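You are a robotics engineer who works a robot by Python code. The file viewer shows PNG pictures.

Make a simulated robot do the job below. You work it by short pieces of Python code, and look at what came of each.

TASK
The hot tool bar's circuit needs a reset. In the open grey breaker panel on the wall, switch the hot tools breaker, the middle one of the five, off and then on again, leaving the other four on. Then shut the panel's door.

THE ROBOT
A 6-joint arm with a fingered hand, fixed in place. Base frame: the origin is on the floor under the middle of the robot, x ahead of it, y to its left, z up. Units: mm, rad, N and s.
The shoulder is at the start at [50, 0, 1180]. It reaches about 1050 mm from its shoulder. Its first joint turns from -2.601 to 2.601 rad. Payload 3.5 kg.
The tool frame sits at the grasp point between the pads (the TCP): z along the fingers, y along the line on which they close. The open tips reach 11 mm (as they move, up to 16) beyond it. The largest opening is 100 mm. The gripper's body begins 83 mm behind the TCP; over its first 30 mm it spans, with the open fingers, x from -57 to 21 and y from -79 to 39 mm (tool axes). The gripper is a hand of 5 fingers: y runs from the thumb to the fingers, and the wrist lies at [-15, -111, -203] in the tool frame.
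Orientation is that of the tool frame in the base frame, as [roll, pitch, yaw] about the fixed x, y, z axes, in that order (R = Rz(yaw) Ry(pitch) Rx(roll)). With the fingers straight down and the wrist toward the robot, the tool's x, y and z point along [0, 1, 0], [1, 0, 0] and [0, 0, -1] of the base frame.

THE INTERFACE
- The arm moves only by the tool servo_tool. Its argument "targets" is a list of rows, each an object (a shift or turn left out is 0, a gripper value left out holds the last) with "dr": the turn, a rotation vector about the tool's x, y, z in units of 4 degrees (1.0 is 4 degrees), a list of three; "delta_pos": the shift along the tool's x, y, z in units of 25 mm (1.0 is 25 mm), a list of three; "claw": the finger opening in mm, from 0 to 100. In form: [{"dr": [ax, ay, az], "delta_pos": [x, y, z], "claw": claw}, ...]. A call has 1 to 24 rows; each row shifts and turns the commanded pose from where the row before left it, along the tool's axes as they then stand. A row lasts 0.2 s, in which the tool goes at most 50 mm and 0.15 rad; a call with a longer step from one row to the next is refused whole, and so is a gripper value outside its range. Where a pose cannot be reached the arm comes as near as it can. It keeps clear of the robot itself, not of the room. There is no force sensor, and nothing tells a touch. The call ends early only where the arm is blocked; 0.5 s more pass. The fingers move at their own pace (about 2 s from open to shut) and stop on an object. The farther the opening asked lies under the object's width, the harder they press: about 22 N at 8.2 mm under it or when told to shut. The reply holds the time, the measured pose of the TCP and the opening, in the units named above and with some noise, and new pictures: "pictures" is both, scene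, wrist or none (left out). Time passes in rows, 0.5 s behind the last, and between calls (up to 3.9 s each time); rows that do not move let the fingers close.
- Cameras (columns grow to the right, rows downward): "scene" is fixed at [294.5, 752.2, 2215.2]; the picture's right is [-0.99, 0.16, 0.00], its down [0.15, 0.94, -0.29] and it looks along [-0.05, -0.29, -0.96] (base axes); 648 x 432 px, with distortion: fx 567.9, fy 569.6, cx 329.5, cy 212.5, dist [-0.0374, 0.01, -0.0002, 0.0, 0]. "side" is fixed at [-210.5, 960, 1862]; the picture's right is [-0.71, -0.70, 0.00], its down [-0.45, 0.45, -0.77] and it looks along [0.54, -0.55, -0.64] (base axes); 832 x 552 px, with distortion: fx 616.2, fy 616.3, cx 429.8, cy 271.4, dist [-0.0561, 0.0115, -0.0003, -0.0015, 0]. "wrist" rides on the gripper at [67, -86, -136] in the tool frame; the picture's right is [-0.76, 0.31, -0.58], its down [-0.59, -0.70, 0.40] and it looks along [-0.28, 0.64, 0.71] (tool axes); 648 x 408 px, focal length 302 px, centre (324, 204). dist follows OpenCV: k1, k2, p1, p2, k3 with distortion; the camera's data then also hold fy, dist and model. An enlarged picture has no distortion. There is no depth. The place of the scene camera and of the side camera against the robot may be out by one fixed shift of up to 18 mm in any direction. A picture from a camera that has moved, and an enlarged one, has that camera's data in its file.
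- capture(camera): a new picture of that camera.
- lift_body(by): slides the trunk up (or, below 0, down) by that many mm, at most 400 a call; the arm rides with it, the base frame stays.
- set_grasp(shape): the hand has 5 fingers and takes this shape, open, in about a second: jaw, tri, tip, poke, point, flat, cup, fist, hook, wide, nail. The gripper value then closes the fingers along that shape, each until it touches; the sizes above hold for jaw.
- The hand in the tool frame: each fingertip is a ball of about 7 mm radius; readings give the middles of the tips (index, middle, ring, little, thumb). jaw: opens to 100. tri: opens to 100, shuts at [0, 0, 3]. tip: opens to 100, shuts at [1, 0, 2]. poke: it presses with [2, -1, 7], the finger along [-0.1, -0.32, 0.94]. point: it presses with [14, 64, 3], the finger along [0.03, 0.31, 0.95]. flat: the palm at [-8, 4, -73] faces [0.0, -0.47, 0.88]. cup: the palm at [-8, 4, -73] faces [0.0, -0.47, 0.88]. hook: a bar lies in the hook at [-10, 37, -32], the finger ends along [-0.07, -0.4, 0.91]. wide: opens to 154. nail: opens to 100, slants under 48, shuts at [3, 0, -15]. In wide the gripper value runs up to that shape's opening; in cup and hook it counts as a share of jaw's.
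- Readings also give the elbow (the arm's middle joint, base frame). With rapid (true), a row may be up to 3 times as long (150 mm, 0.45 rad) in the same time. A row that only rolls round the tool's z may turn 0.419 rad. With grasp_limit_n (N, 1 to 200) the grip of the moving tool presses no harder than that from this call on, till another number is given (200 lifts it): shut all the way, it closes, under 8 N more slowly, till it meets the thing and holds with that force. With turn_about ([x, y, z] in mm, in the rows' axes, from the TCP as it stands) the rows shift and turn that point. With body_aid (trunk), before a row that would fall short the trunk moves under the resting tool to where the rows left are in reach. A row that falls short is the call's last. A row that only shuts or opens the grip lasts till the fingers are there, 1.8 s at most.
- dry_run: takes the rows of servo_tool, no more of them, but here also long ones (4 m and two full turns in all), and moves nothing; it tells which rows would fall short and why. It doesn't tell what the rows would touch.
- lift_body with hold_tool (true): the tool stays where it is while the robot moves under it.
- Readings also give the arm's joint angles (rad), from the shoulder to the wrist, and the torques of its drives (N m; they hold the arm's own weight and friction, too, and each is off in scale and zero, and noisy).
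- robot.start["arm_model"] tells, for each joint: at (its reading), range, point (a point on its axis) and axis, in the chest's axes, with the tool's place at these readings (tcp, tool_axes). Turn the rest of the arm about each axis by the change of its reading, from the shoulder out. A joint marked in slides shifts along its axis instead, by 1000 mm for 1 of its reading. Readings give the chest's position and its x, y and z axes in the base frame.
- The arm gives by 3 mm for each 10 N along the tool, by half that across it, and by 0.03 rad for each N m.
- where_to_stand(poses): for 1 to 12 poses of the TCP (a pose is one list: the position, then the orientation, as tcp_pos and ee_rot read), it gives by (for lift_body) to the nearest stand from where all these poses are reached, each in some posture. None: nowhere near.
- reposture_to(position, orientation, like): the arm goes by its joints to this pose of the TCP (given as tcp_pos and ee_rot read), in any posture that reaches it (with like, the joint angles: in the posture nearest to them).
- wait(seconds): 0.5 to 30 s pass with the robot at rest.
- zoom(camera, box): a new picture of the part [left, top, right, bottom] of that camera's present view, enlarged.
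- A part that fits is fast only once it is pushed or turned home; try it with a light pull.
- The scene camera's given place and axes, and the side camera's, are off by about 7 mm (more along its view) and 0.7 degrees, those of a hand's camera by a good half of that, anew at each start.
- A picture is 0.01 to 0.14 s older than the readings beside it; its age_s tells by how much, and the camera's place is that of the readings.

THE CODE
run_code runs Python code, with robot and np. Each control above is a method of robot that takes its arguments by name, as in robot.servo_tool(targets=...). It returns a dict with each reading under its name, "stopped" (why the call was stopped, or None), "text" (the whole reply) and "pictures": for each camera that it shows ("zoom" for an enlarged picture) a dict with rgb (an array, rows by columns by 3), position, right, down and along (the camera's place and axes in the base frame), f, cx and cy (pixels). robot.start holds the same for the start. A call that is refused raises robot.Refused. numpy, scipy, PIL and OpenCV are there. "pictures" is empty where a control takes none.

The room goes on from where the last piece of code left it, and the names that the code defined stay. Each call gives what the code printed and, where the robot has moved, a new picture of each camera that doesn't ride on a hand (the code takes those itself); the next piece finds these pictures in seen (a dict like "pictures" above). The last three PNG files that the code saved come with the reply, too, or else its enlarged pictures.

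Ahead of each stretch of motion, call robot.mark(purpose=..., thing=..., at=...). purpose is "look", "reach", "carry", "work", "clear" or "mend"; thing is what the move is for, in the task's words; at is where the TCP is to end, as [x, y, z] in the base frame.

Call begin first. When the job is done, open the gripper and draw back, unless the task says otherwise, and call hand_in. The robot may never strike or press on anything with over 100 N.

Request:
begin()

```text
The code runs in /workdir/runs/start0.
clock: 0.0
tcp_pos: [577.6, 222.2, 1445.1]
ee_rot: [3.141, 0.002, 1.57]
finger_gap: 99.6
shape: jaw
fingertips: [[6.3, 55.1, -0.3], [-11.6, 56.5, 3.1], [-28.8, 56.9, 0.5], [-42.6, 53.3, -20.8], [0.0, -58.0, 2.7]]
joint angles: [-0.461, 2.36, 0.0, 0.18, -0.276, -1.759, 0.325]
joint torques: [-0.53, 16.86, -1.01, 15.33, -0.13, 0.95, -0.14]
elbow: [404.5, 173.8, 1575.5]
trunk travel left (down, up): [-675.0, 35.0]
chest position: [1.1, 2.1, 1179.1]
chest axes: [[1.0, 0.0, -0.0005], [0.0, 1.0, -0.0012], [0.0005, 0.0012, 1.0]]
at 0 s; pictures: scene, side
```

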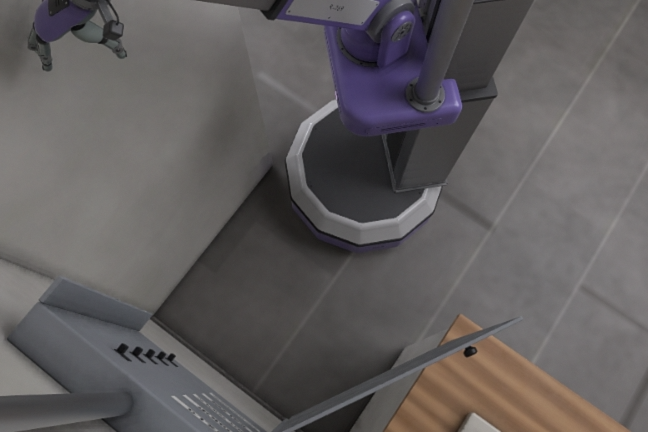

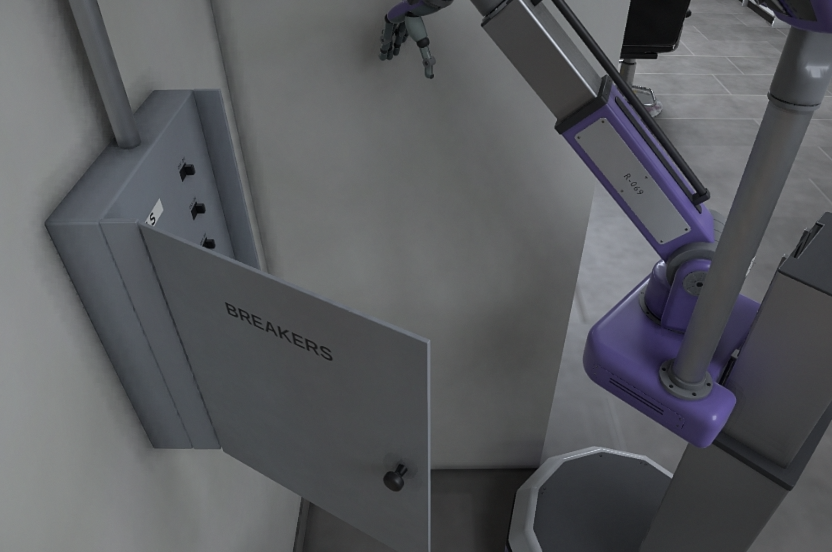

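```python
import json
from PIL import Image
print({k:(v if k not in('pictures',) else list(v)) for k,v in robot.start.items()})
for c,p in robot.start['pictures'].items():
    print(c,{k:v for k,v in p.items() if k!='rgb'})
w=robot.capture(camera='wrist')
p=w['pictures']['wrist']; print({k:v for k,v in p.items() if k!='rgb'})
Image.fromarray(p['rgb']).save('w0.png')
z=robot.zoom(camera='scene',box=[0,260,260,432]); z1=z['pictures']['zoom']; Image.fromarray(z1['rgb']).save('z1.png'); print({k:v for k,v in z1.items() if k!='rgb'}, z1['rgb'].shape)
z=robot.zoom(camera='side',box=[30,70,330,290]); z2=z['pictures']['zoom']; Image.fromarray(z2['rgb']).save('z2.png'); print({k:v for k,v in z2.items() if k!='rgb'}, z2['rgb'].shape)
```

```text
{'stopped': None, 'text': 'clock: 0.0\ntcp_pos: [577.6, 222.2, 1445.1]\nee_rot: [3.141, 0.002, 1.57]\nfinger_gap: 99.6\nshape: jaw\nfingertips: [[6.3, 55.1, -0.3], [-11.6, 56.5, 3.1], [-28.8, 56.9, 0.5], [-42.6, 53.3, -20.8], [0.0, -58.0, 2.7]]\njoint angles: [-0.461, 2.36, 0.0, 0.18, -0.276, -1.759, 0.325]\njoint torques: [-0.53, 16.86, -1.01, 15.33, -0.13, 0.95, -0.14]\nelbow: [404.5, 173.8, 1575.5]\ntrunk travel left (down, up): [-675.0, 35.0]\nchest position: [1.1, 2.1, 1179.1]\nchest axes: [[1.0, 0.0, -0.0005], [0.0, 1.0, -0.0012], [0.0005, 0.0012, 1.0]]', 'clock': 0.0, 'tcp_pos': [577.6, 222.2, 1445.1], 'ee_rot': [3.141, 0.002, 1.57], 'finger_gap': 99.6, 'shape': 'jaw', 'fingertips': [[6.3, 55.1, -0.3], [-11.6, 56.5, 3.1], [-28.8, 56.9, 0.5], [-42.6, 53.3, -20.8], [0.0, -58.0, 2.7]], 'joint angles': [-0.461, 2.36, 0.0, 0.18, -0.276, -1.759, 0.325], 'joint torques': [-0.53, 16.86, -1.01, 15.33, -0.13, 0.95, -0.14], 'elbow': [404.5, 173.8, 1575.5], 'trunk travel left (down, up)': [-675.0, 35.0], 'chest position': [1.1, 2.1, 1179.1], 'chest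 axes': [[1.0, 0.0, -0.0005], [0.0, 1.0, -0.0012], [0.0005, 0.0012, 1.0]], 'pictures': ['scene', 'wrist', 'side'], 'arm_model': {'at': [-0.46024, 2.36056, 0.0, 0.18064, -0.27559, -1.75947, 0.32411], 'range': [[-2.56563, 2.56563], [0.66323, 2.40855], [0.0, 0.0], [0.0, 0.33161], [-2.86234, 2.86234], [-2.00713, 2.00713], [-3.00197, 3.00197]], 'point': [[49.5, -1.2, -129.7], [49.5, -1.4, 0.3], [276.4, 110.9, 256.2], [402.9, 173.5, 398.8], [402.9, 173.5, 398.8], [465.9, 204.6, 469.9], [505.1, 204.7, 418.0]], 'axis': [[0.0005, 0.0012, -1.0], [0.4442, -0.8959, -0.0009], [0.0, 0.0, 0.0], [0.6305, 0.3119, 0.7108], [0.6305, 0.3119, 0.7108], [0.2542, -0.9482, 0.1906], [0.6021, 0.001, -0.7984]], 'slides': [False, False, False, True, False, False, False], 'tcp': [577.2, 219.9, 267.0], 'tool_axes': [[0.0, 1.0, 0.0012], [1.0, 0.0, 0.0004], [0.0004, 0.0012, -1.0]]}}
scene {'position': array([ 294.5,  752.2, 2215.2]), 'right': array([-0.9874,  0.1583,  0.    ]), 'down': array([ 0.1515,  0.9447, -0.2907]), 'along': array([-0.046 , -0.2871, -0.9568]), 'f': 567.9, 'cx': 329.5, 'cy': 212.5, 'fy': 569.6, 'dist': array([-0.0374,  0.01  , -0.0002,  0.    ,  0.    ]), 'model': 'radial', 'age_s': 0.019}
wrist {'position': array([ 492.3,  289.9, 1580.6]), 'right': array([ 0.3082, -0.7556,  0.578 ]), 'down': array([-0.7029, -0.5903, -0.3968]), 'along': array([ 0.641 , -0.284 , -0.7131]), 'f': 302.0, 'cx': 324.0, 'cy': 204.0, 'age_s': 0.038}
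side {'position': array([-210.5,  960. , 1862. ]), 'right': array([-0.7125, -0.7016,  0.    ]), 'down': array([-0.4457,  0.4526, -0.7723]), 'along': array([ 0.5419, -0.5503, -0.6352]), 'f': 616.2, 'cx': 429.8, 'cy': 271.4, 'fy': 616.3, 'dist': array([-0.0561,  0.0115, -0.0003, -0.0015,  0.    ]), 'model': 'radial', 'age_s': 0.033}
{'position': array([ 492.3,  289.9, 1580.6]), 'right': array([ 0.3082, -0.7556,  0.578 ]), 'down': array([-0.7029, -0.5903, -0.3968]), 'along': array([ 0.641 , -0.284 , -0.7131]), 'f': 302.0, 'cx': 324.0, 'cy': 204.0, 'age_s': 0.038}
{'position': array([ 294.5,  752.2, 2215.2]), 'right': array([-0.9874,  0.1583,  0.    ]), 'down': array([ 0.1515,  0.9447, -0.2907]), 'along': array([-0.046 , -0.2871, -0.9568]), 'f': 1386.1, 'cx': 817.7, 'cy': -111.3, 'age_s': 0.019} (436, 648, 3)
{'position': array([-210.5,  960. , 1862. ]), 'right': array([-0.7125, -0.7016,  0.    ]), 'down': array([-0.4457,  0.4526, -0.7723]), 'along': array([ 0.5419, -0.5503, -0.6352]), 'f': 1503.5, 'cx': 1037.6, 'cy': 503.7, 'age_s': 0.033} (550, 832, 3)
at 0 s; pictures: w0.png, z1.png, z2.png
```

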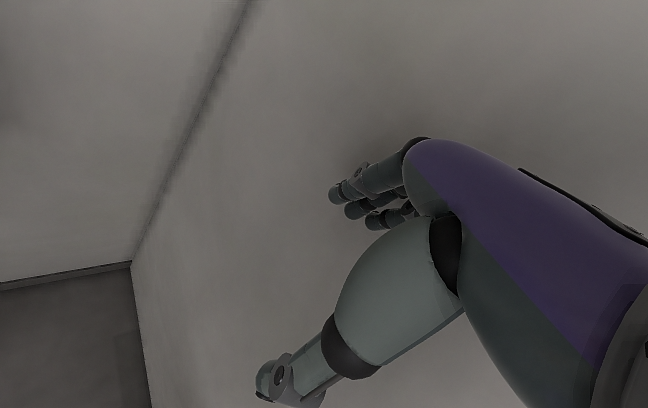

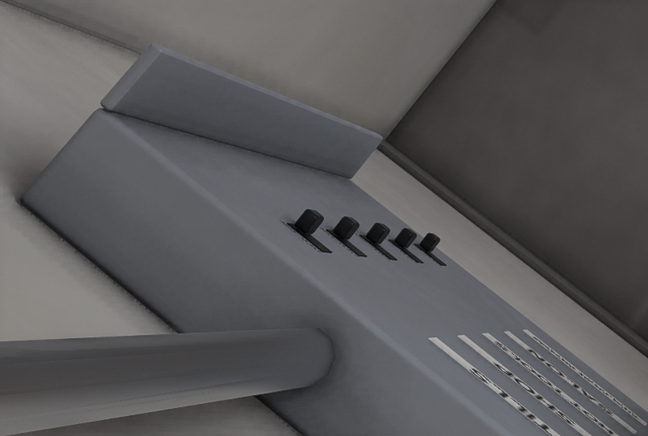

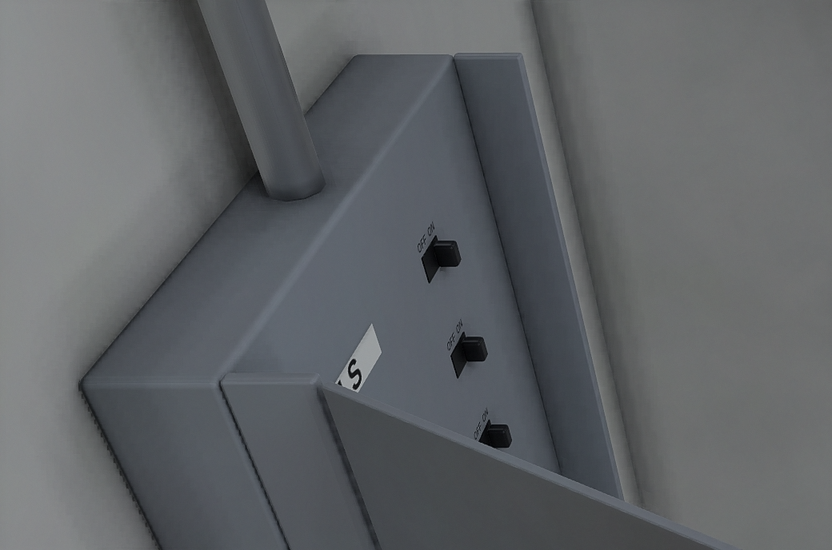

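```python
import cv2
from scipy.spatial.transform import Rotation as Rot
def Z(cam,box,name,gain=1.6):
    z=robot.zoom(camera=cam,box=box)['pictures']['zoom']
    im=np.clip(255*(z['rgb']/255.)**0.75*gain/1.2,0,255).astype('uint8')
    Image.fromarray(im).save(name); print(name,z['rgb'].shape,z['f'],z['cx'],z['cy']); return z
def ray(p,u,v):
    if p.get('dist') is not None:
        K=np.array([[p['f'],0,p['cx']],[0,p.get('fy',p['f']),p['cy']],[0,0,1]])
        x,y=cv2.undistortPoints(np.array([[[u,v]]],float),K,np.array(p['dist'],float))[0,0]
    else:
        x=(u-p['cx'])/p['f']; y=(v-p['cy'])/p['f']
    d=np.array(p['along'])+x*np.array(p['right'])+y*np.array(p['down'])
    return np.array(p['position'],float),d/np.linalg.norm(d)
def tri(*obs):
    A=np.zeros((3,3));b=np.zeros(3);rs=[ray(*o) for o in obs]
    for o,d in rs:
        M=np.eye(3)-np.outer(d,d);A+=M;b+=M@o
    X=np.linalg.solve(A,b)
    return X,[float(np.linalg.norm(np.cross(X-o,d))) for o,d in rs]
def proj(p,X):
    d=np.array(X,float)-p['position']
    x=d@p['right']/(d@p['along']);y=d@p['down']/(d@p['along'])
    if p.get('dist') is not None:
        k1,k2,p1,p2,k3=p['dist'];r2=x*x+y*y;s=1+k1*r2+k2*r2*r2+k3*r2**3
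        x,y=x*s+2*p1*x*y+p2*(r2+2*x*x),y*s+p1*(r2+2*y*y)+2*p2*x*y
    return np.array([p['cx']+p['f']*x,p['cy']+p.get('fy',p['f'])*y])
z3=Z('scene',[95,320,203,392],'z3.png')
z4=Z('side',[130,150,280,260],'z4.png')
z5=Z('scene',[260,270,540,432],'z5.png')
```

```text
z3.png (436, 648, 3) 3347.8 1395.9 -631.5
z4.png (550, 832, 3) 3041.8 1535.8 606.7
z5.png (436, 648, 3) 1302.1 160.3 -85.1
at 0 s; pictures: z3.png, z4.png, z5.png
```

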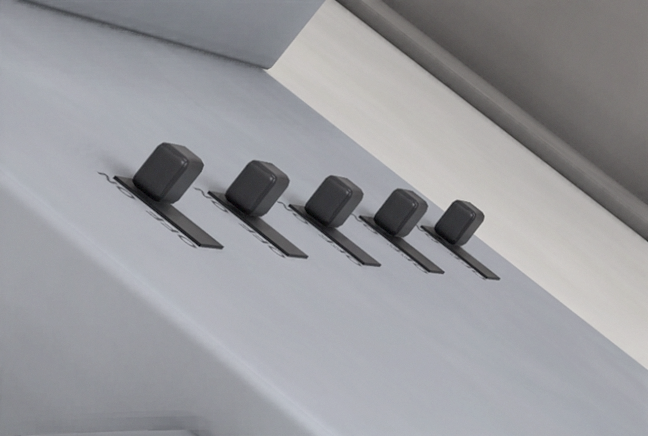

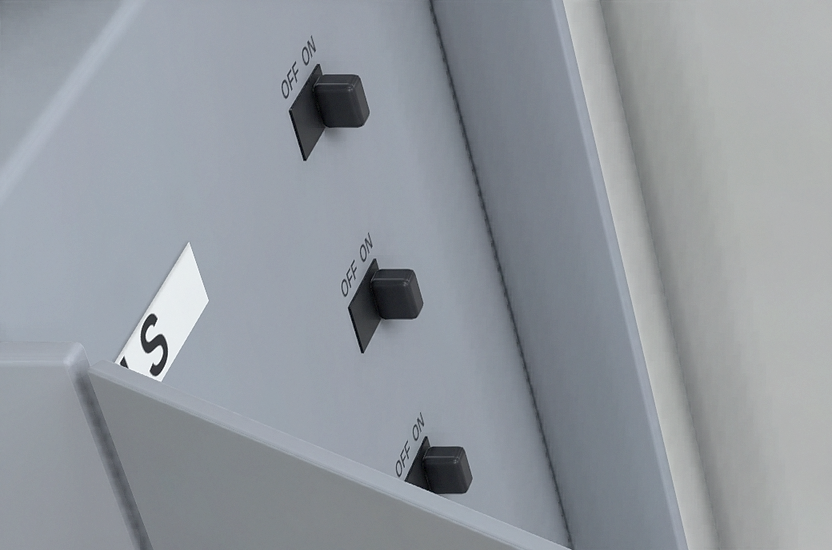

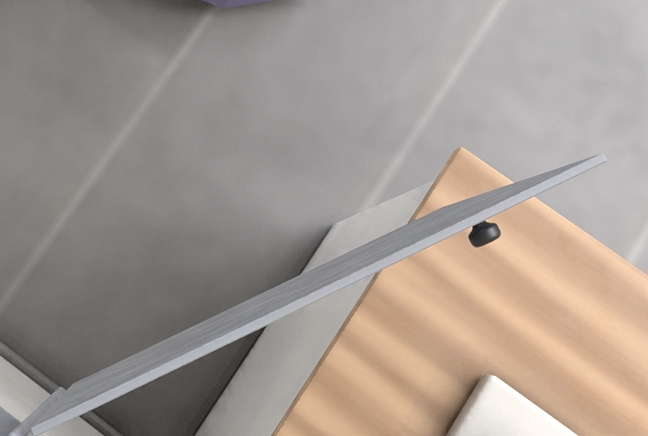

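```python
S=robot.start['pictures']['scene'];D=robot.start['pictures']['side']
np.set_printoptions(precision=1,suppress=True,linewidth=150)
pts={
'box top far front':[(z1,103,109),(z2,452,56)],
'box top far back':[(z1,20,202),(z2,357,56)],
'flange top front':[(z1,152,44),(z2,522,54)],
's1 TL':[(z3,199,246),(z4,290,111)],
's1 BL':[(z3,223,247),(z4,305,160)],
's1 TR':[(z3,113,178),(z4,319,65)],
's2 TL':[(z3,286,256),(z4,349,307)],
's2 BL':[(z3,308,257),(z4,362,352)],
's2 TR':[(z3,207,193),(z4,376,259)],
's3 TR':[(z3,288,206),(z4,427,437)],
'k1 front top left':[(z3,187,162),(z4,352,85)],
'k2 front top left':[(z3,275,178),(z4,406,279)],
'k3 front top left':[(z3,351,192),(z4,456,456)],
'label1 TR':[(z1,429,339),(z4,189,242)],
'door top out':[(z5,606,158),(D,429,341)],
'door top hinge':[(z5,33,430),(z4,95,368)],
'knob':[(z5,485,235),(D,394,481)],
}
P={}
for k,o in pts.items():
    X,e=tri(*o);P[k]=X;print(k,X,np.round(e,1))
```

```text
box top far front [ 641.   594.2 1499.9] [2.3 2.3]
box top far back [ 682.8  634.1 1499.6] [3.1 3.1]
flange top front [ 615.5  563.4 1499.3] [2.9 2.9]
s1 TL [ 556.8  677.3 1431.3] [2.2 2.2]
s1 BL [ 556.7  677.  1415.6] [2. 2.]
s1 TR [ 575.3  658.9 1431. ] [2.4 2.4]
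s2 TL [ 557.9  676.8 1365.2] [2.3 2.3]
s2 BL [ 557.5  676.8 1349.6] [2.1 2.1]
s2 TR [ 576.2  658.3 1365. ] [2.6 2.6]
s3 TR [ 577.3  657.9 1298.4] [2.6 2.6]
k1 front top left [ 558.5  657.9 1430.9] [2.4 2.4]
k2 front top left [ 559.4  657.6 1365.3] [2.4 2.4]
k3 front top left [ 560.2  657.2 1299.5] [2.4 2.4]
label1 TR [ 500.7  732.4 1438.8] [1.8 1.8]
door top out [  40.   709.9 1495.8] [2.5 2.5]
door top hinge [ 368.3  799.7 1498.3] [0.1 0.1]
knob [  64.1  736.6 1290.2] [2. 2.]
at 0 s; pictures: none, as the robot has not moved
```

```python
def onz(p,u,v,z):
    o,d=ray(p,u,v);return o+d*(z-o[2])/d[2]
a=np.radians(45.4);N=np.array([np.cos(a),np.sin(a),0]);U=np.array([np.sin(a),-np.cos(a),0]);UP=np.array([0,0,1.])
O=(P['s1 TL']+P['s1 TR'])/2
def pf(X): return np.array([(X-O)@U,(X-O)@N,X[2]])
for k,X in P.items(): print(k,pf(X))
print('floor corner',onz(S,153,318,0),pf(onz(S,153,318,0)),'wall end',onz(S,272,165,0),pf(onz(S,272,165,0)))
im=Image.open('z3.png').crop((90,120,400,290)).resize((1240,680),Image.LANCZOS);im.save('c1.png')
im=Image.open('z4.png').crop((260,20,400,180)).resize((840,960),Image.LANCZOS);im.save('c2.png')
z6=Z('side',[30,190,450,552],'z6.png')
```

```text
box top far front [ 105.3    0.1 1499.9]
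box top far back [ 107.    57.8 1499.6]
flange top front [ 108.7  -39.8 1499.3]
s1 TL [ -13.1    0.  1431.3]
s1 BL [ -13.    -0.2 1415.6]
s1 TR [  13.1   -0.  1431. ]
s2 TL [ -11.9    0.5 1365.2]
s2 BL [ -12.2    0.2 1349.6]
s2 TR [  14.1    0.2 1365. ]
s3 TR [  15.1    0.7 1298.4]
k1 front top left [   1.7  -12.5 1430.9]
k2 front top left [   2.6  -12.1 1365.3]
k3 front top left [   3.5  -11.8 1299.5]
label1 TR [ -91.6   -0.1 1438.8]
door top out [-403.9 -339.6 1495.8]
door top hinge [-233.2  -45.1 1498.3]
knob [-405.5 -303.6 1290.2]
floor corner [931.2 400.1   0. ] [448.2  65.6   0. ] wall end [ 392.8 -155.1    0. ] [ 454.7 -707.8    0. ]
z6.png (550, 832, 3) 910.3 659.8 122.6
at 0 s; pictures: c1.png, c2.png, z6.png
```

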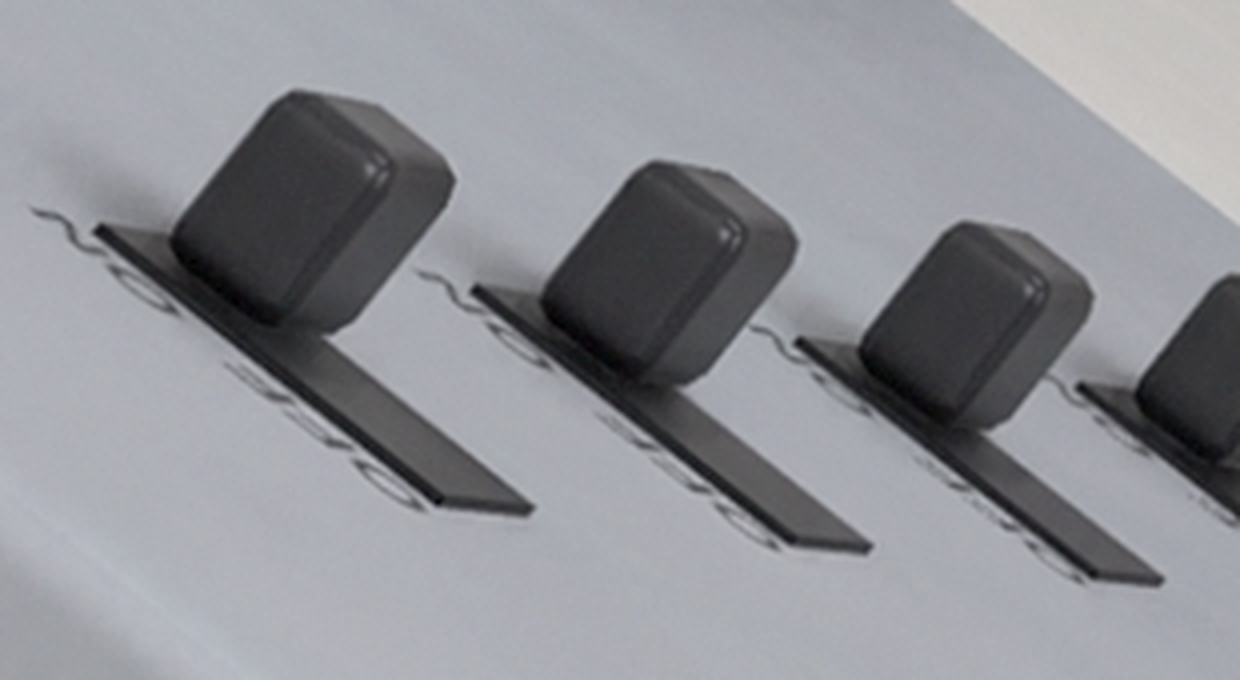

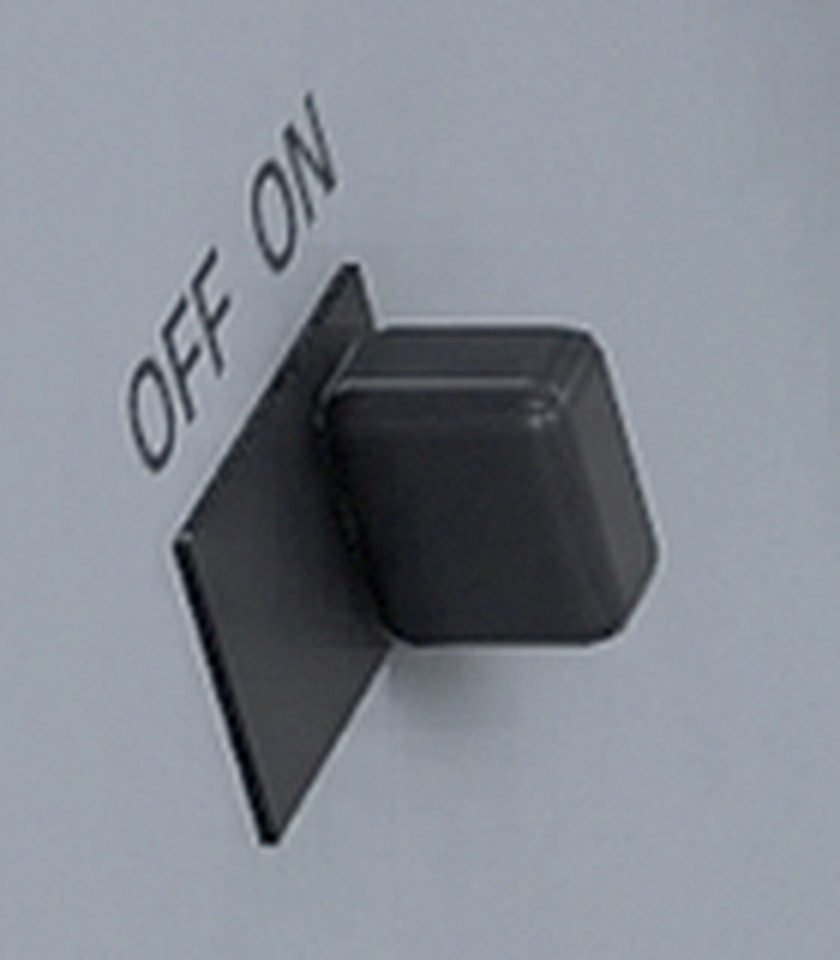

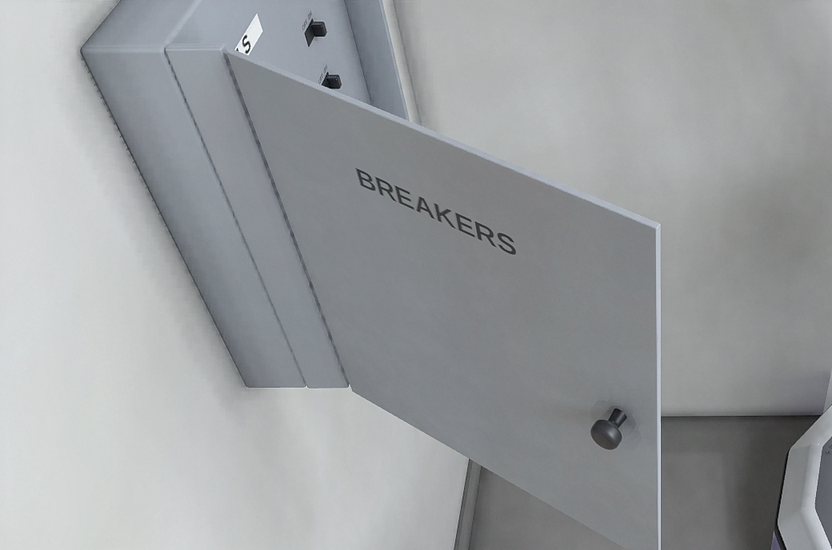

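```python
print('pole base',tri((S,425,97),(D,686,376)))
for uv in [(132,180),(160,203),(188,162),(163,141)]: print(pf(onz(z3,*uv,1430.5)))
print('door bottom hinge', [ (z,proj(z6,[368,800,z])) for z in (1080,1090,1100)])
AM=robot.start['arm_model'];CH=np.array([1.1,2.1,1179.1])
def fk(q,ch=CH):
    R=np.eye(3);t=np.zeros(3);pts=[]
    for i in range(7):
        ax=np.array(AM['axis'][i],float);p=np.array(AM['point'][i],float);dq=q[i]-AM['at'][i]
        pts.append(R@p+t+ch)
        if np.linalg.norm(ax)<.5: continue
        ax/=np.linalg.norm(ax)
        if AM['slides'][i]: t=t+R@ax*dq*1000
        else:
            r=Rot.from_rotvec(ax*dq).as_matrix();t=t+R@(p-r@p);R=R@r
    return R@np.array(AM['tcp'])+t+ch,R@np.array(AM['tool_axes']).T,pts
from scipy.optimize import least_squares
def ik(p,R,q0,ch=CH):
    idx=[0,1,3,4,5,6]
    def f(x):
        q=np.zeros(7);q[idx]=x;pp,RR,_=fk(q,ch)
        return np.r_[(pp-p)/200,Rot.from_matrix(RR@R.T).as_rotvec()]
    r=least_squares(f,np.array(q0)[idx]);q=np.zeros(7);q[idx]=r.x;return q,r.cost
def Rh(h,pitch=0,roll=90):
    # tool z at heading h, pitched down by pitch; roll 0: y up, +90: y left (x down), -90: y right
    h,pi,ro=np.radians([h,pitch,roll])
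    z=np.array([np.cos(h)*np.cos(pi),np.sin(h)*np.cos(pi),-np.sin(pi)]);l=np.array([-np.sin(h),np.cos(h),0]);up=np.cross(z,l)
    y=np.cos(ro)*up+np.sin(ro)*l
    return np.c_[np.cross(y,z),y,z]
def eul(R): return Rot.from_matrix(R).as_euler('xyz').tolist()
def pose(r): return np.array(r['tcp_pos'],float),Rot.from_euler('xyz',r['ee_rot']).as_matrix()
def rows_for(p0,R0,poses,claw=None):
    rows=[]
    for i,(p,R) in enumerate(poses):
        row={'delta_pos':(R0.T@(p-p0)/25).tolist(),'dr':(Rot.from_matrix(R0.T@R).as_rotvec()/np.radians(4)).tolist()}
        if claw is not None: row['claw']=float(claw[i] if np.ndim(claw) else claw)
        rows.append(row);p0,R0=p,R
    return rows
p0,R0=pose(robot.start)
for name,p,R in [('brkB',[560,660,1291],Rh(45.4,0,90)),('brkA',[560,660,1291],Rh(45.4,0,-90)),('edge',[65,735,1400],Rh(20,0,90)),('top',[110,745,1480],Rh(105,60,0))]:
    print(name, robot.where_to_stand(poses=[list(p)+eul(R)]))
    print(robot.dry_run(targets=rows_for(p0,R0,[(np.array(p,float),R)]))['text'])
```

```text
pole base (array([ -29.9,  154.3, 1045.7]), [9.866490376949187, 9.86649037694934])
[   8.5    0.1 1430.5]
[  -0.1    0.2 1430.5]
[   0.8  -10.4 1430.5]
[   8.6  -10.6 1430.5]
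door bottom hinge [(1080, array([355.9, 400. ])), (1090, array([353.7, 394. ])), (1100, array([351.5, 388.1]))]
solution.py:74: UserWarning: Gimbal lock detected. Setting third angle to zero since it is not possible to uniquely determine all angles.
brkB {'stopped': None, 'text': 'by: 0.0', 'by': 0.0, 'pictures': {}}
every row is in reach
fingertips at the last pose, as now bent (base frame): [[521.0, 698.0, 1287.0], [522.0, 703.0, 1304.0], [519.0, 700.0, 1321.0], [507.0, 682.0, 1336.0], [603.0, 621.0, 1293.0]]
brkA {'stopped': None, 'text': 'by: 0.0', 'by': 0.0, 'pictures': {}}
every row is in reach
fingertips at the last pose, as now bent (base frame): [[599.0, 621.0, 1299.0], [603.0, 623.0, 1282.0], [600.0, 620.0, 1265.0], [583.0, 608.0, 1250.0], [521.0, 703.0, 1293.0]]
edge {'stopped': None, 'text': 'by: 0.0', 'by': 0.0, 'pictures': {}}
every row is in reach
fingertips at the last pose, as now bent (base frame): [[46.0, 786.0, 1397.0], [49.0, 789.0, 1414.0], [45.0, 788.0, 1431.0], [27.0, 777.0, 1446.0], [88.0, 681.0, 1402.0]]
top {'stopped': None, 'text': 'by: 0.0', 'by': 0.0, 'pictures': {}}
would fall short: row 1 (row 1: joint 2 at its end (1 is at the shoulder); short by 574.0 mm and 1.536 rad; another posture of the arm reaches the last pose; with body_aid the robot looks for a place from which the rows are in reach)
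fingertips at the last pose, as now bent (base frame): [[92.0, 788.0, 1510.0], [107.0, 796.0, 1508.0], [124.0, 799.0, 1511.0], [142.0, 789.0, 1527.0], [123.0, 697.0, 1451.0]]
at 0 s; pictures: scene, side
```

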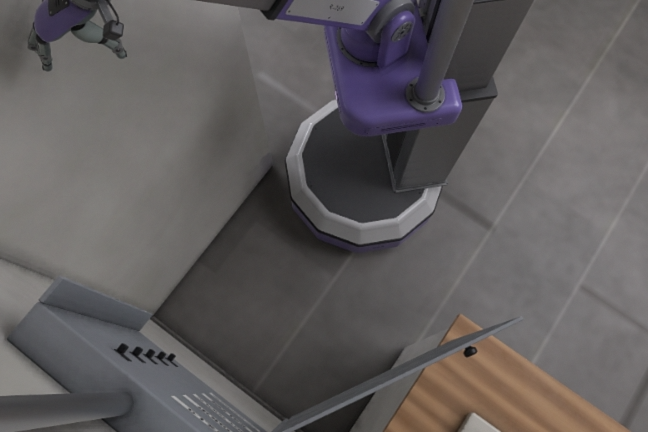

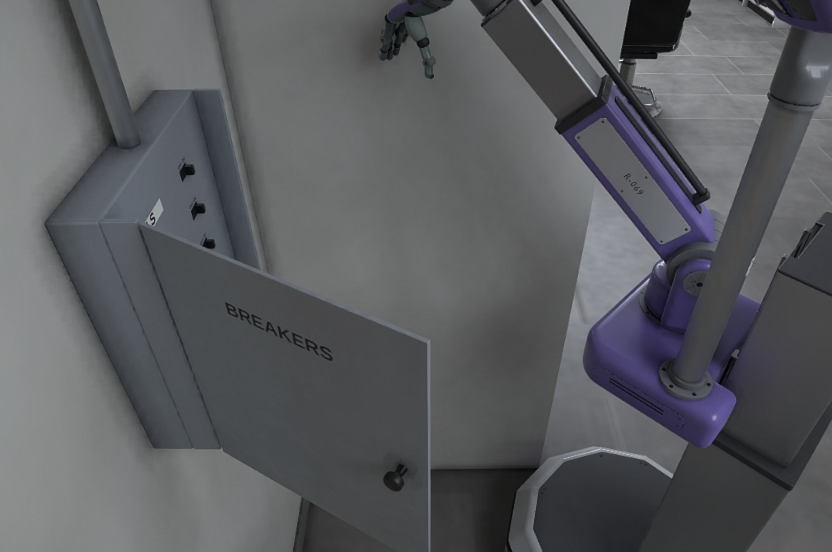

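```python
import warnings;warnings.filterwarnings('ignore')
z7=Z('scene',[250,0,550,200],'z7.png')
z8=Z('side',[480,0,832,470],'z8.png')
q0=np.array(robot.start['joint angles'])
for hd in (70,80,85,90,95,100,105,110,117,130,140):
    q=np.array([-np.radians(hd),1.95,0,0.15,-0.276,-1.0,0.325])
    ps=[]
    for s in np.linspace(0,1,9)[1:]:
        p,R,_=fk(q0+(q-q0)*s);ps.append((p,R))
    print(hd,robot.dry_run(targets=rows_for(p0,R0,ps))['text'].split('\n')[0])
```

```text
z7.png (436, 648, 3) 1215.8 171.0 460.4
z8.png (550, 832, 3) 698.4 325.6 318.1
70 every row is in reach
80 every row is in reach
85 every row is in reach
90 every row is in reach
95 every row is in reach
100 every row is in reach
105 every row is in reach
110 every row is in reach
117 every row is in reach
130 would fall short: row 8 (row 8: the arm would meet the robot's body; short by 38.0 mm and 0.052 rad; no clear posture reaches the last pose from here; it does with the tool turned by [-0.244, 0.087, 0.07] rad about the base axes; with body_aid the robot looks for a place from which the rows are in reach)
140 would fall short: row 8 (row 8: the arm would meet the robot's body; short by 172.0 mm and 0.244 rad; no clear posture reaches the last pose from here; with body_aid the robot looks for a place from which the rows are in reach)
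at 0 s; pictures: scene, side, z7.png, z8.png
```

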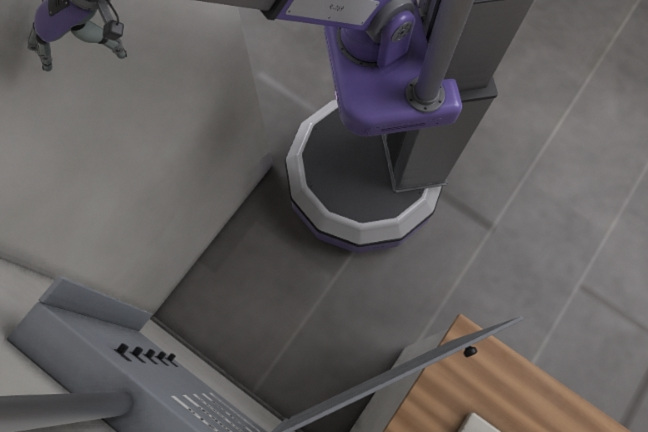

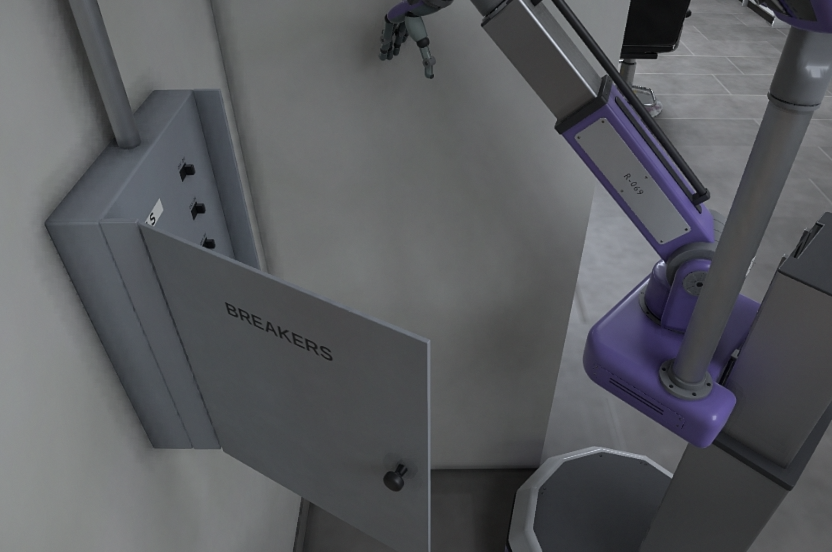

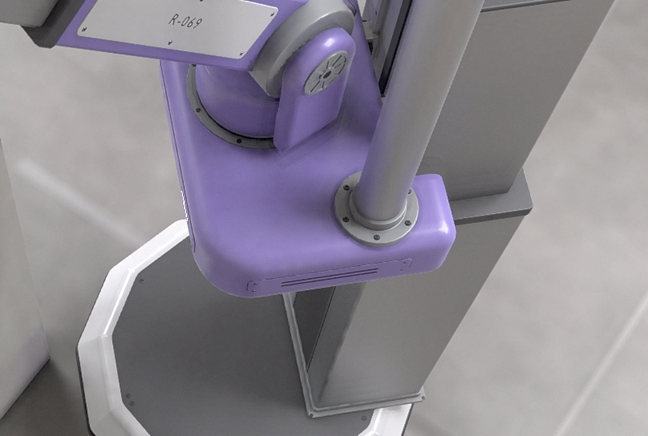

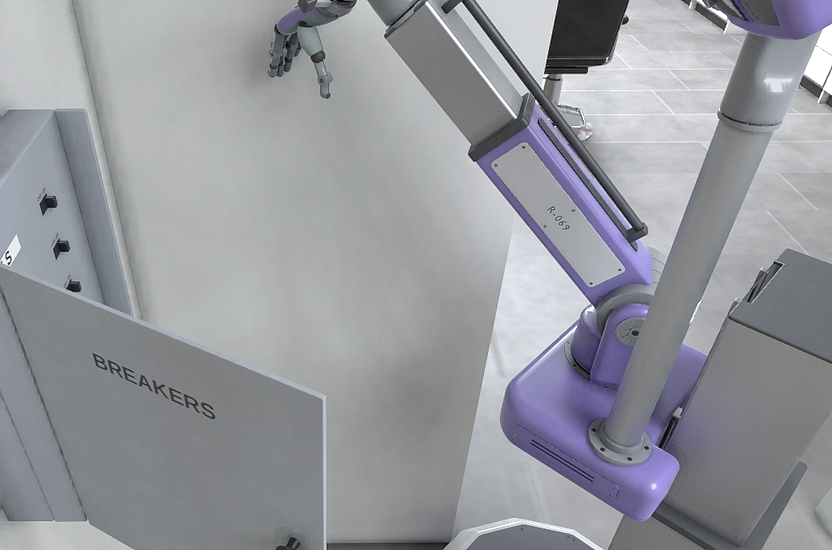

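```python
def plane(p,a,b):
    o,d1=ray(p,*a);_,d2=ray(p,*b);n=np.cross(d1,d2);n/=np.linalg.norm(n);return n,n@o
n1,c1=plane(z7,(380,200),(447,0));n2,c2=plane(z8,(624,430),(750,118))
for z in (1050,1200,1400,1600):
    print(z,np.linalg.solve([n1[:2],n2[:2]],[c1-n1[2]*z,c2-n2[2]*z]))
print('mast base',tri((z7,377,210),(z8,620,440)))
print('shoulder disc',tri((z7,326,73),(z8,634,332)))
z9=Z('scene',[15,0,150,90],'z9.png')
z10=Z('side',[340,0,480,93],'z10.png')
tips=[p0+R0@np.array(t) for t in robot.start['fingertips']]
for nm,z in (('z9.png',z9),('z10.png',z10)):
    im=np.array(Image.open(nm))
    for t in tips:
        uv=proj(z,t);print(nm,uv);cv2.circle(im,tuple(int(round(x)) for x in uv),3,(255,0,0),-1)
    Image.fromarray(im).save(nm)
```

```text
1050 [-35.1 138.5]
1200 [-35.1 139. ]
1400 [-35.1 139.6]
1600 [-35.1 140.2]
mast base (array([ -31.7,  149.6, 1040. ]), [7.708923300904013, 7.708923300903893])
shoulder disc (array([  24.3,   60.3, 1169.4]), [5.021287899401302, 5.021287899401241])
z9.png (436, 648, 3) 2652.0 1490.7 1006.8
z10.png (550, 832, 3) 3560.1 530.5 1585.1
z9.png [222.  337.9]
z9.png [221.3 296.8]
z9.png [215.4 247.8]
z9.png [195.7 173. ]
z9.png [569.4 278.9]
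z10.png [253.3 365.2]
z10.png [292.6 359.7]
z10.png [331.  337.2]
z10.png [367.9 262.5]
z10.png [521.9 467.8]
at 0 s; pictures: z9.png, z10.png
```

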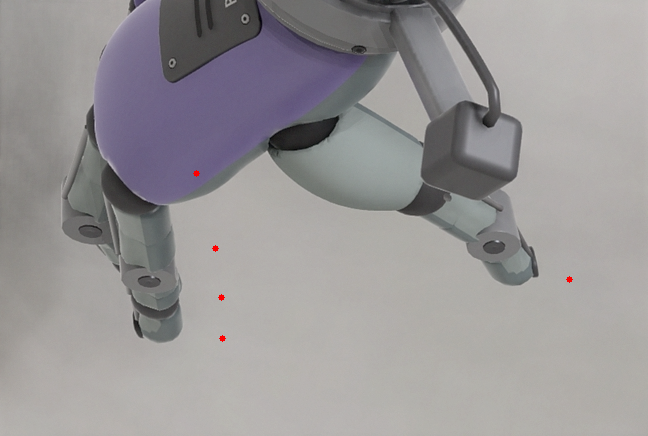

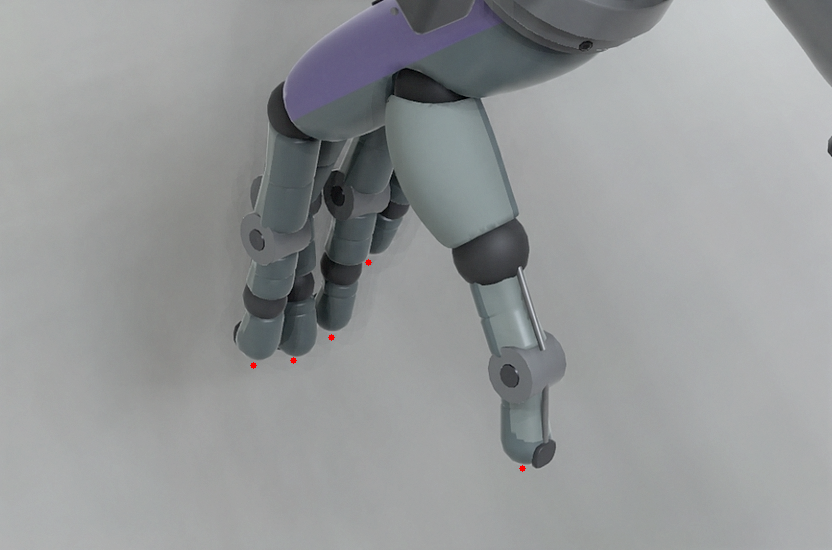

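```python
Xi,e=tri((z9,160,323),(z10,259,340));print(Xi,e,tips[0]-Xi)
Xt,e=tri((z9,510,265),(z10,523,443));print(Xt,e,tips[4]-Xt)
wc=robot.start['pictures']['wrist']
print('floor corner from wrist', onz(wc,131,262,80), onz(wc,131,262,0), 'scene',onz(S,153,318,80))
for name,p,R in [('brkB',[560,660,1291],Rh(45.4,0,90)),('brkA',[560,660,1291],Rh(45.4,0,-90)),('edge',[65,735,1400],Rh(20,0,90))]:
    q=q0.copy()
    for s in np.linspace(0,1,21)[1:]:
        Rs=R0@Rot.from_rotvec(Rot.from_matrix(R0.T@R).as_rotvec()*s).as_matrix()
        q,c=ik(p0+(np.array(p)-p0)*s,Rs,q)
        if round(s*20)%4==0: print(name,np.round(s,2),' '.join('%.2f'%x for x in q),fk(q)[2][5])
```

```text
[ 652.1  213.9 1443.2] [4.162353387492737, 4.162353387492676] [-19.4  14.5   2.3]
[ 538.1  208.  1439.4] [3.7305049796890604, 3.730504979688899] [-18.5  14.2   3. ]
floor corner from wrist [892.5 400.6  80. ] [913.9 406.6   0. ] scene [908.2 412.8  80. ]
brkB 0.2 -0.65 2.29 0.00 0.12 -0.39 -1.37 0.11 [ 407.4  271.6 1571. ]
brkB 0.4 -0.76 2.16 0.00 0.07 -0.40 -0.94 -0.17 [ 379.4  313.6 1484.7]
brkB 0.6 -0.80 2.00 0.00 0.05 -0.14 -0.52 -0.70 [ 388.7  345.7 1403.7]
brkB 0.8 -0.79 1.86 0.00 0.08 0.85 -0.39 -2.00 [ 431.8  382.5 1341.4]
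brkB 1.0 -0.77 1.77 0.00 0.16 1.32 -0.69 -2.82 [ 496.6  437.4 1306. ]
brkA 0.2 -0.58 2.30 0.00 0.14 -0.27 -1.54 0.71 [ 435.   253.5 1591.2]
brkA 0.4 -0.72 2.20 0.00 0.10 -0.38 -1.27 1.13 [ 403.6  312.8 1520.4]
brkA 0.6 -0.87 2.05 0.00 0.09 -0.64 -1.02 1.65 [ 375.1  388.6 1440.4]
brkA 0.8 -1.01 1.87 0.00 0.12 -1.06 -0.90 2.31 [ 352.7  482.4 1356.9]
brkA 1.0 -1.12 1.72 0.00 0.19 -1.47 -0.98 2.97 [ 338.3  593.5 1276. ]
edge 0.2 -0.86 2.38 0.00 0.10 -0.61 -1.61 0.21 [ 313.6  308.  1601.7]
edge 0.4 -1.25 2.30 0.00 0.07 -0.92 -1.46 0.10 [ 177.4  387.  1545.7]
edge 0.6 -1.54 2.17 0.00 0.07 -1.14 -1.29 -0.02 [  64.5  449.7 1489.7]
edge 0.8 -1.71 2.05 0.00 0.09 -1.25 -1.10 -0.21 [ -22.8  504.4 1443.5]
edge 1.0 -1.81 1.96 0.00 0.14 -1.23 -0.89 -0.51 [ -87.7  561.1 1415. ]
at 0 s; pictures: none, as the robot has not moved
```

```python
robot.mark(purpose='reach',thing='hot tools breaker',at=[552,664,1293])
r=robot.set_grasp(shape='poke');print(r['text'])
wp=robot.capture(camera='wrist')['pictures']['wrist'];Image.fromarray(wp['rgb']).save('w1.png')
z9b=Z('scene',[15,0,150,90],'z9.png')
z10b=Z('side',[340,0,480,93],'z10.png')
```

```text
clock: 1.6
tcp_pos: [577.9, 221.9, 1445.3]
ee_rot: [3.141, 0.002, 1.57]
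finger_gap: 0.1
shape: poke
fingertips: [[1.9, 7.9, 2.2], [-8.5, -10.2, -29.4], [-23.9, -13.9, -33.2], [-36.1, -12.9, -39.8], [11.1, 0.4, -35.5]]
joint angles: [-0.461, 2.36, 0.0, 0.182, -0.276, -1.759, 0.323]
joint torques: [-0.55, 17.08, -0.98, 15.02, -0.13, 0.85, -0.13]
elbow: [404.5, 173.8, 1575.5]
trunk travel left (down, up): [-675.0, 35.0]
chest position: [1.1, 2.1, 1179.1]
chest axes: [[1.0, 0.0, -0.0004], [0.0, 1.0, -0.0012], [0.0004, 0.0012, 1.0]]
z9.png (436, 648, 3) 2652.0 1490.7 1006.8
z10.png (550, 832, 3) 3560.1 530.5 1585.1
at 2 s; pictures: scene, side, w1.png, z9.png, z10.png
```

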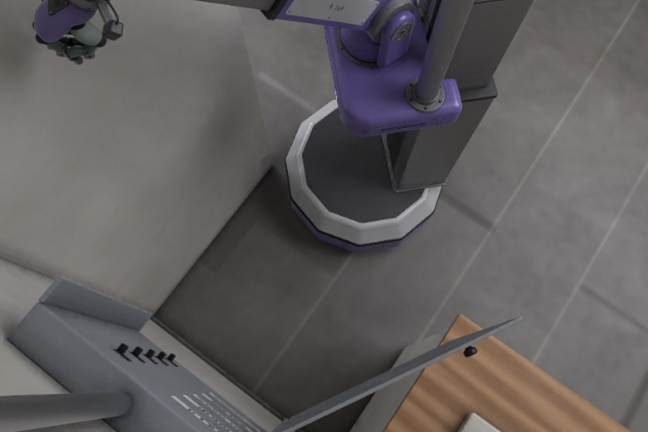

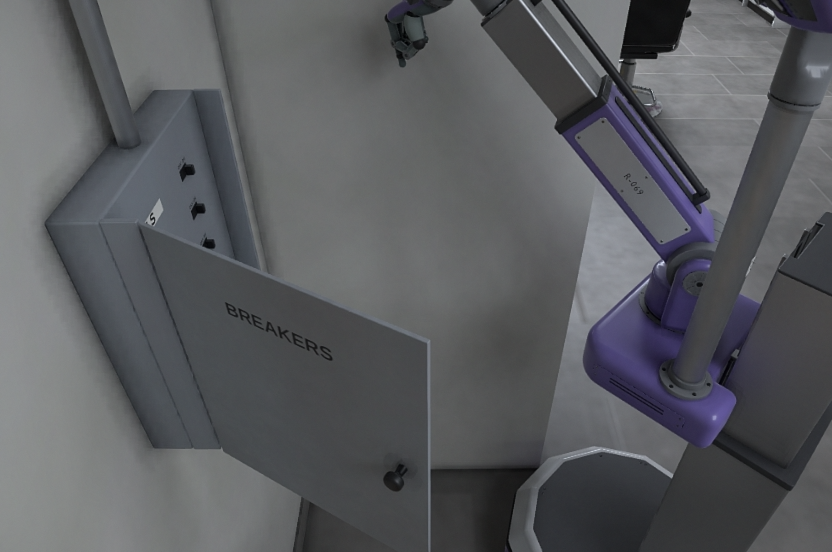

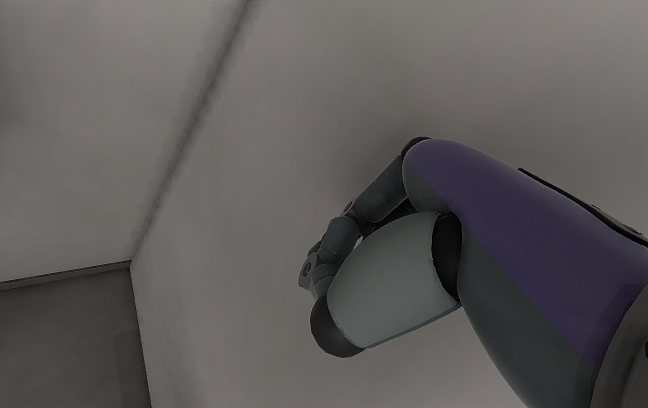

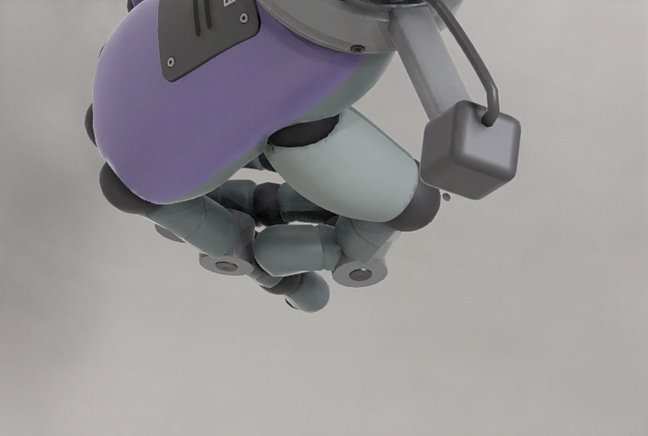

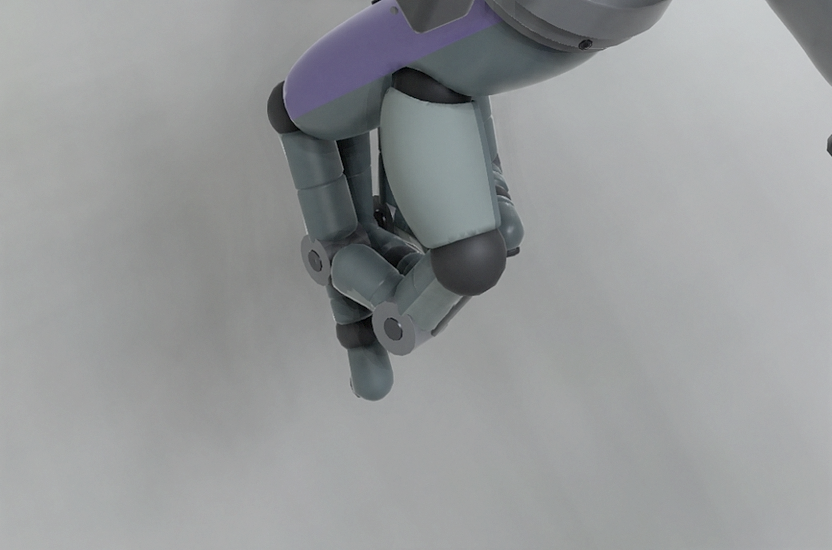

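```python
p1,R1=pose(r)
off=np.array([-19,14.3,2.6])
for k,a_,b_ in [('tip',(309,291),(372,378)),('dip',(278,277),(354,331)),('pip disc',(226,265),(316,260)),('thumb ip disc',(360,273),(393,328)),('thumb mcp',(412,203),(470,260)),('thumb tip',(278,250),(355,267)),('mcp',(125,185),(289,106))]:
    X,e=tri((z9b,*a_),(z10b,*b_));print(k,R1.T@(X+off-p1),np.round(e,1))
print(robot.capture(camera='scene')['text'])
```

```text
tip [2.  6.6 0.1] [3.8 3.8]
dip [  5.4  10.5 -14.6] [3.8 3.8]
pip disc [ 14.1  17.3 -37.1] [3.9 3.9]
thumb ip disc [ 16.9 -20.3 -26.6] [3.3 3.3]
thumb mcp [ 11.2 -47.2 -51.9] [4.1 4.1]
thumb tip [ 13.    0.3 -39. ] [3.4 3.4]
mcp [ 12.6  28.1 -80.3] [3.6 3.6]
taken
at 2 s; pictures: none, as the robot has not moved
```

```python
TIP=np.array([1.9,7.9,2.2])
O3=P['s3 TR']-13.1*U-8*UP+off     # middle slot's centre, corrected
print('O3',O3)
def W(u,n,z,o=None): return (O3 if o is None else o)+u*U+n*N+z*UP
def Q(X): return np.array([(X-O3)@U,(X-O3)@N,X[2]-O3[2]])
def ease(n,a=0.25):
    t=np.linspace(0,1,2001);v=np.minimum(1,np.minimum(t,1-t)/a);v=v*v*(3-2*v);s=np.cumsum(v);s/=s[-1]
    return np.interp(np.arange(1,n+1)/n,t,s)
def slerp(Ra,Rb,s): return Ra@Rot.from_rotvec(Rot.from_matrix(Ra.T@Rb).as_rotvec()*s).as_matrix()
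def bez(c,s):
    c=[np.array(x,float) for x in c]
    while len(c)>1: c=[a*(1-s)+b*s for a,b in zip(c,c[1:])]
    return c[0]
def check(ps,q,pa,Ra,ch=CH,every=2):
    for i,(p,R) in enumerate(ps):
        q,c=ik(p,R,q,ch);w=fk(q,ch)[2][5]
        if i%every==every-1 or i==len(ps)-1:
            print(i+1,'step %.0f %.3f'%(np.linalg.norm(p-pa),np.linalg.norm(Rot.from_matrix(Ra.T@R).as_rotvec())),' '.join('%.2f'%x for x in q),'tcp',Q(p),'wrist',Q(w),'cam',Q(p+R@[67,-86,-136]))
        pa,Ra=p,R
    return q
RB=Rh(51,7,80)
pB=W(23,-52,0)-RB@TIP
ps=[(bez([p1,p1+0.35*(pB-p1)-25*U,pB-110*N,pB],s),slerp(R1,RB,s)) for s in ease(22,0.2)]
check(ps,np.array(r['joint angles']),p1,R1)
rows=rows_for(p1,R1,ps)
print(robot.dry_run(targets=rows)['text'])
```

```text
O3 [ 549.   681.4 1293. ]
2 step 8 0.039 -0.48 2.36 0.00 0.17 -0.29 -1.73 0.31 tcp [ 335.9 -302.1  149.4] wrist [ 264.3 -396.1  348.9] cam [ 224.1 -320.3  281.9]
4 step 26 0.126 -0.57 2.34 0.00 0.14 -0.32 -1.57 0.23 tcp [ 300.8 -280.5  134.7] wrist [ 221.  -400.3  316.6] cam [ 178.  -325.8  249.8]
6 step 30 0.143 -0.68 2.29 0.00 0.10 -0.36 -1.35 0.13 tcp [ 252.3 -253.2  113. ] wrist [ 171.6 -406.3  267.4] cam [ 125.1 -334.4  200.2]
8 step 30 0.143 -0.77 2.23 0.00 0.06 -0.37 -1.12 -0.00 tcp [ 204.2 -226.9   90.2] wrist [ 134.  -409.6  214.6] cam [  84.7 -340.7  146.3]
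10 step 28 0.143 -0.83 2.14 0.00 0.03 -0.33 -0.87 -0.17 tcp [ 158.3 -201.1   67.5] wrist [ 109.2 -407.   162.2] cam [  58.  -341.5   91.8]
12 step 26 0.143 -0.85 2.05 0.00 0.01 -0.19 -0.63 -0.45 tcp [ 116.7 -174.7   46.2] wrist [  97.5 -395.8  113.6] cam [  45.6 -333.8   40.7]
14 step 24 0.143 -0.85 1.95 0.00 0.02 0.19 -0.44 -0.97 tcp [  81.2 -147.2   27.7] wrist [  98.4 -374.1   72.4] cam [  47.  -315.3   -3.3]
16 step 21 0.143 -0.82 1.87 0.00 0.04 0.84 -0.43 -1.77 tcp [  53.9 -117.7   13.1] wrist [ 111.1 -340.6   41.7] cam [  61.2 -284.5  -37. ]
18 step 18 0.142 -0.77 1.82 0.00 0.08 1.24 -0.60 -2.34 tcp [ 36.6 -85.4   3.7] wrist [ 134.  -294.9   24.1] cam [  86.7 -240.7  -57.5]
20 step 11 0.085 -0.73 1.80 0.00 0.12 1.35 -0.78 -2.59 tcp [ 31.5 -59.2   0.9] wrist [ 157.  -253.2   20.6] cam [ 112.1 -200.   -63. ]
22 step 1 0.006 -0.73 1.79 0.00 0.13 1.37 -0.82 -2.63 tcp [ 31.3 -53.3   0.8] wrist [ 162.5 -243.5   21. ] cam [ 118.1 -190.3  -63. ]
every row is in reach
fingertips at the last pose, as now bent (base frame): [[528.0, 628.0, 1295.0], [525.0, 592.0, 1306.0], [528.0, 587.0, 1320.0], [526.0, 582.0, 1333.0], [508.0, 594.0, 1289.0]]
at 2 s; pictures: scene, side
```

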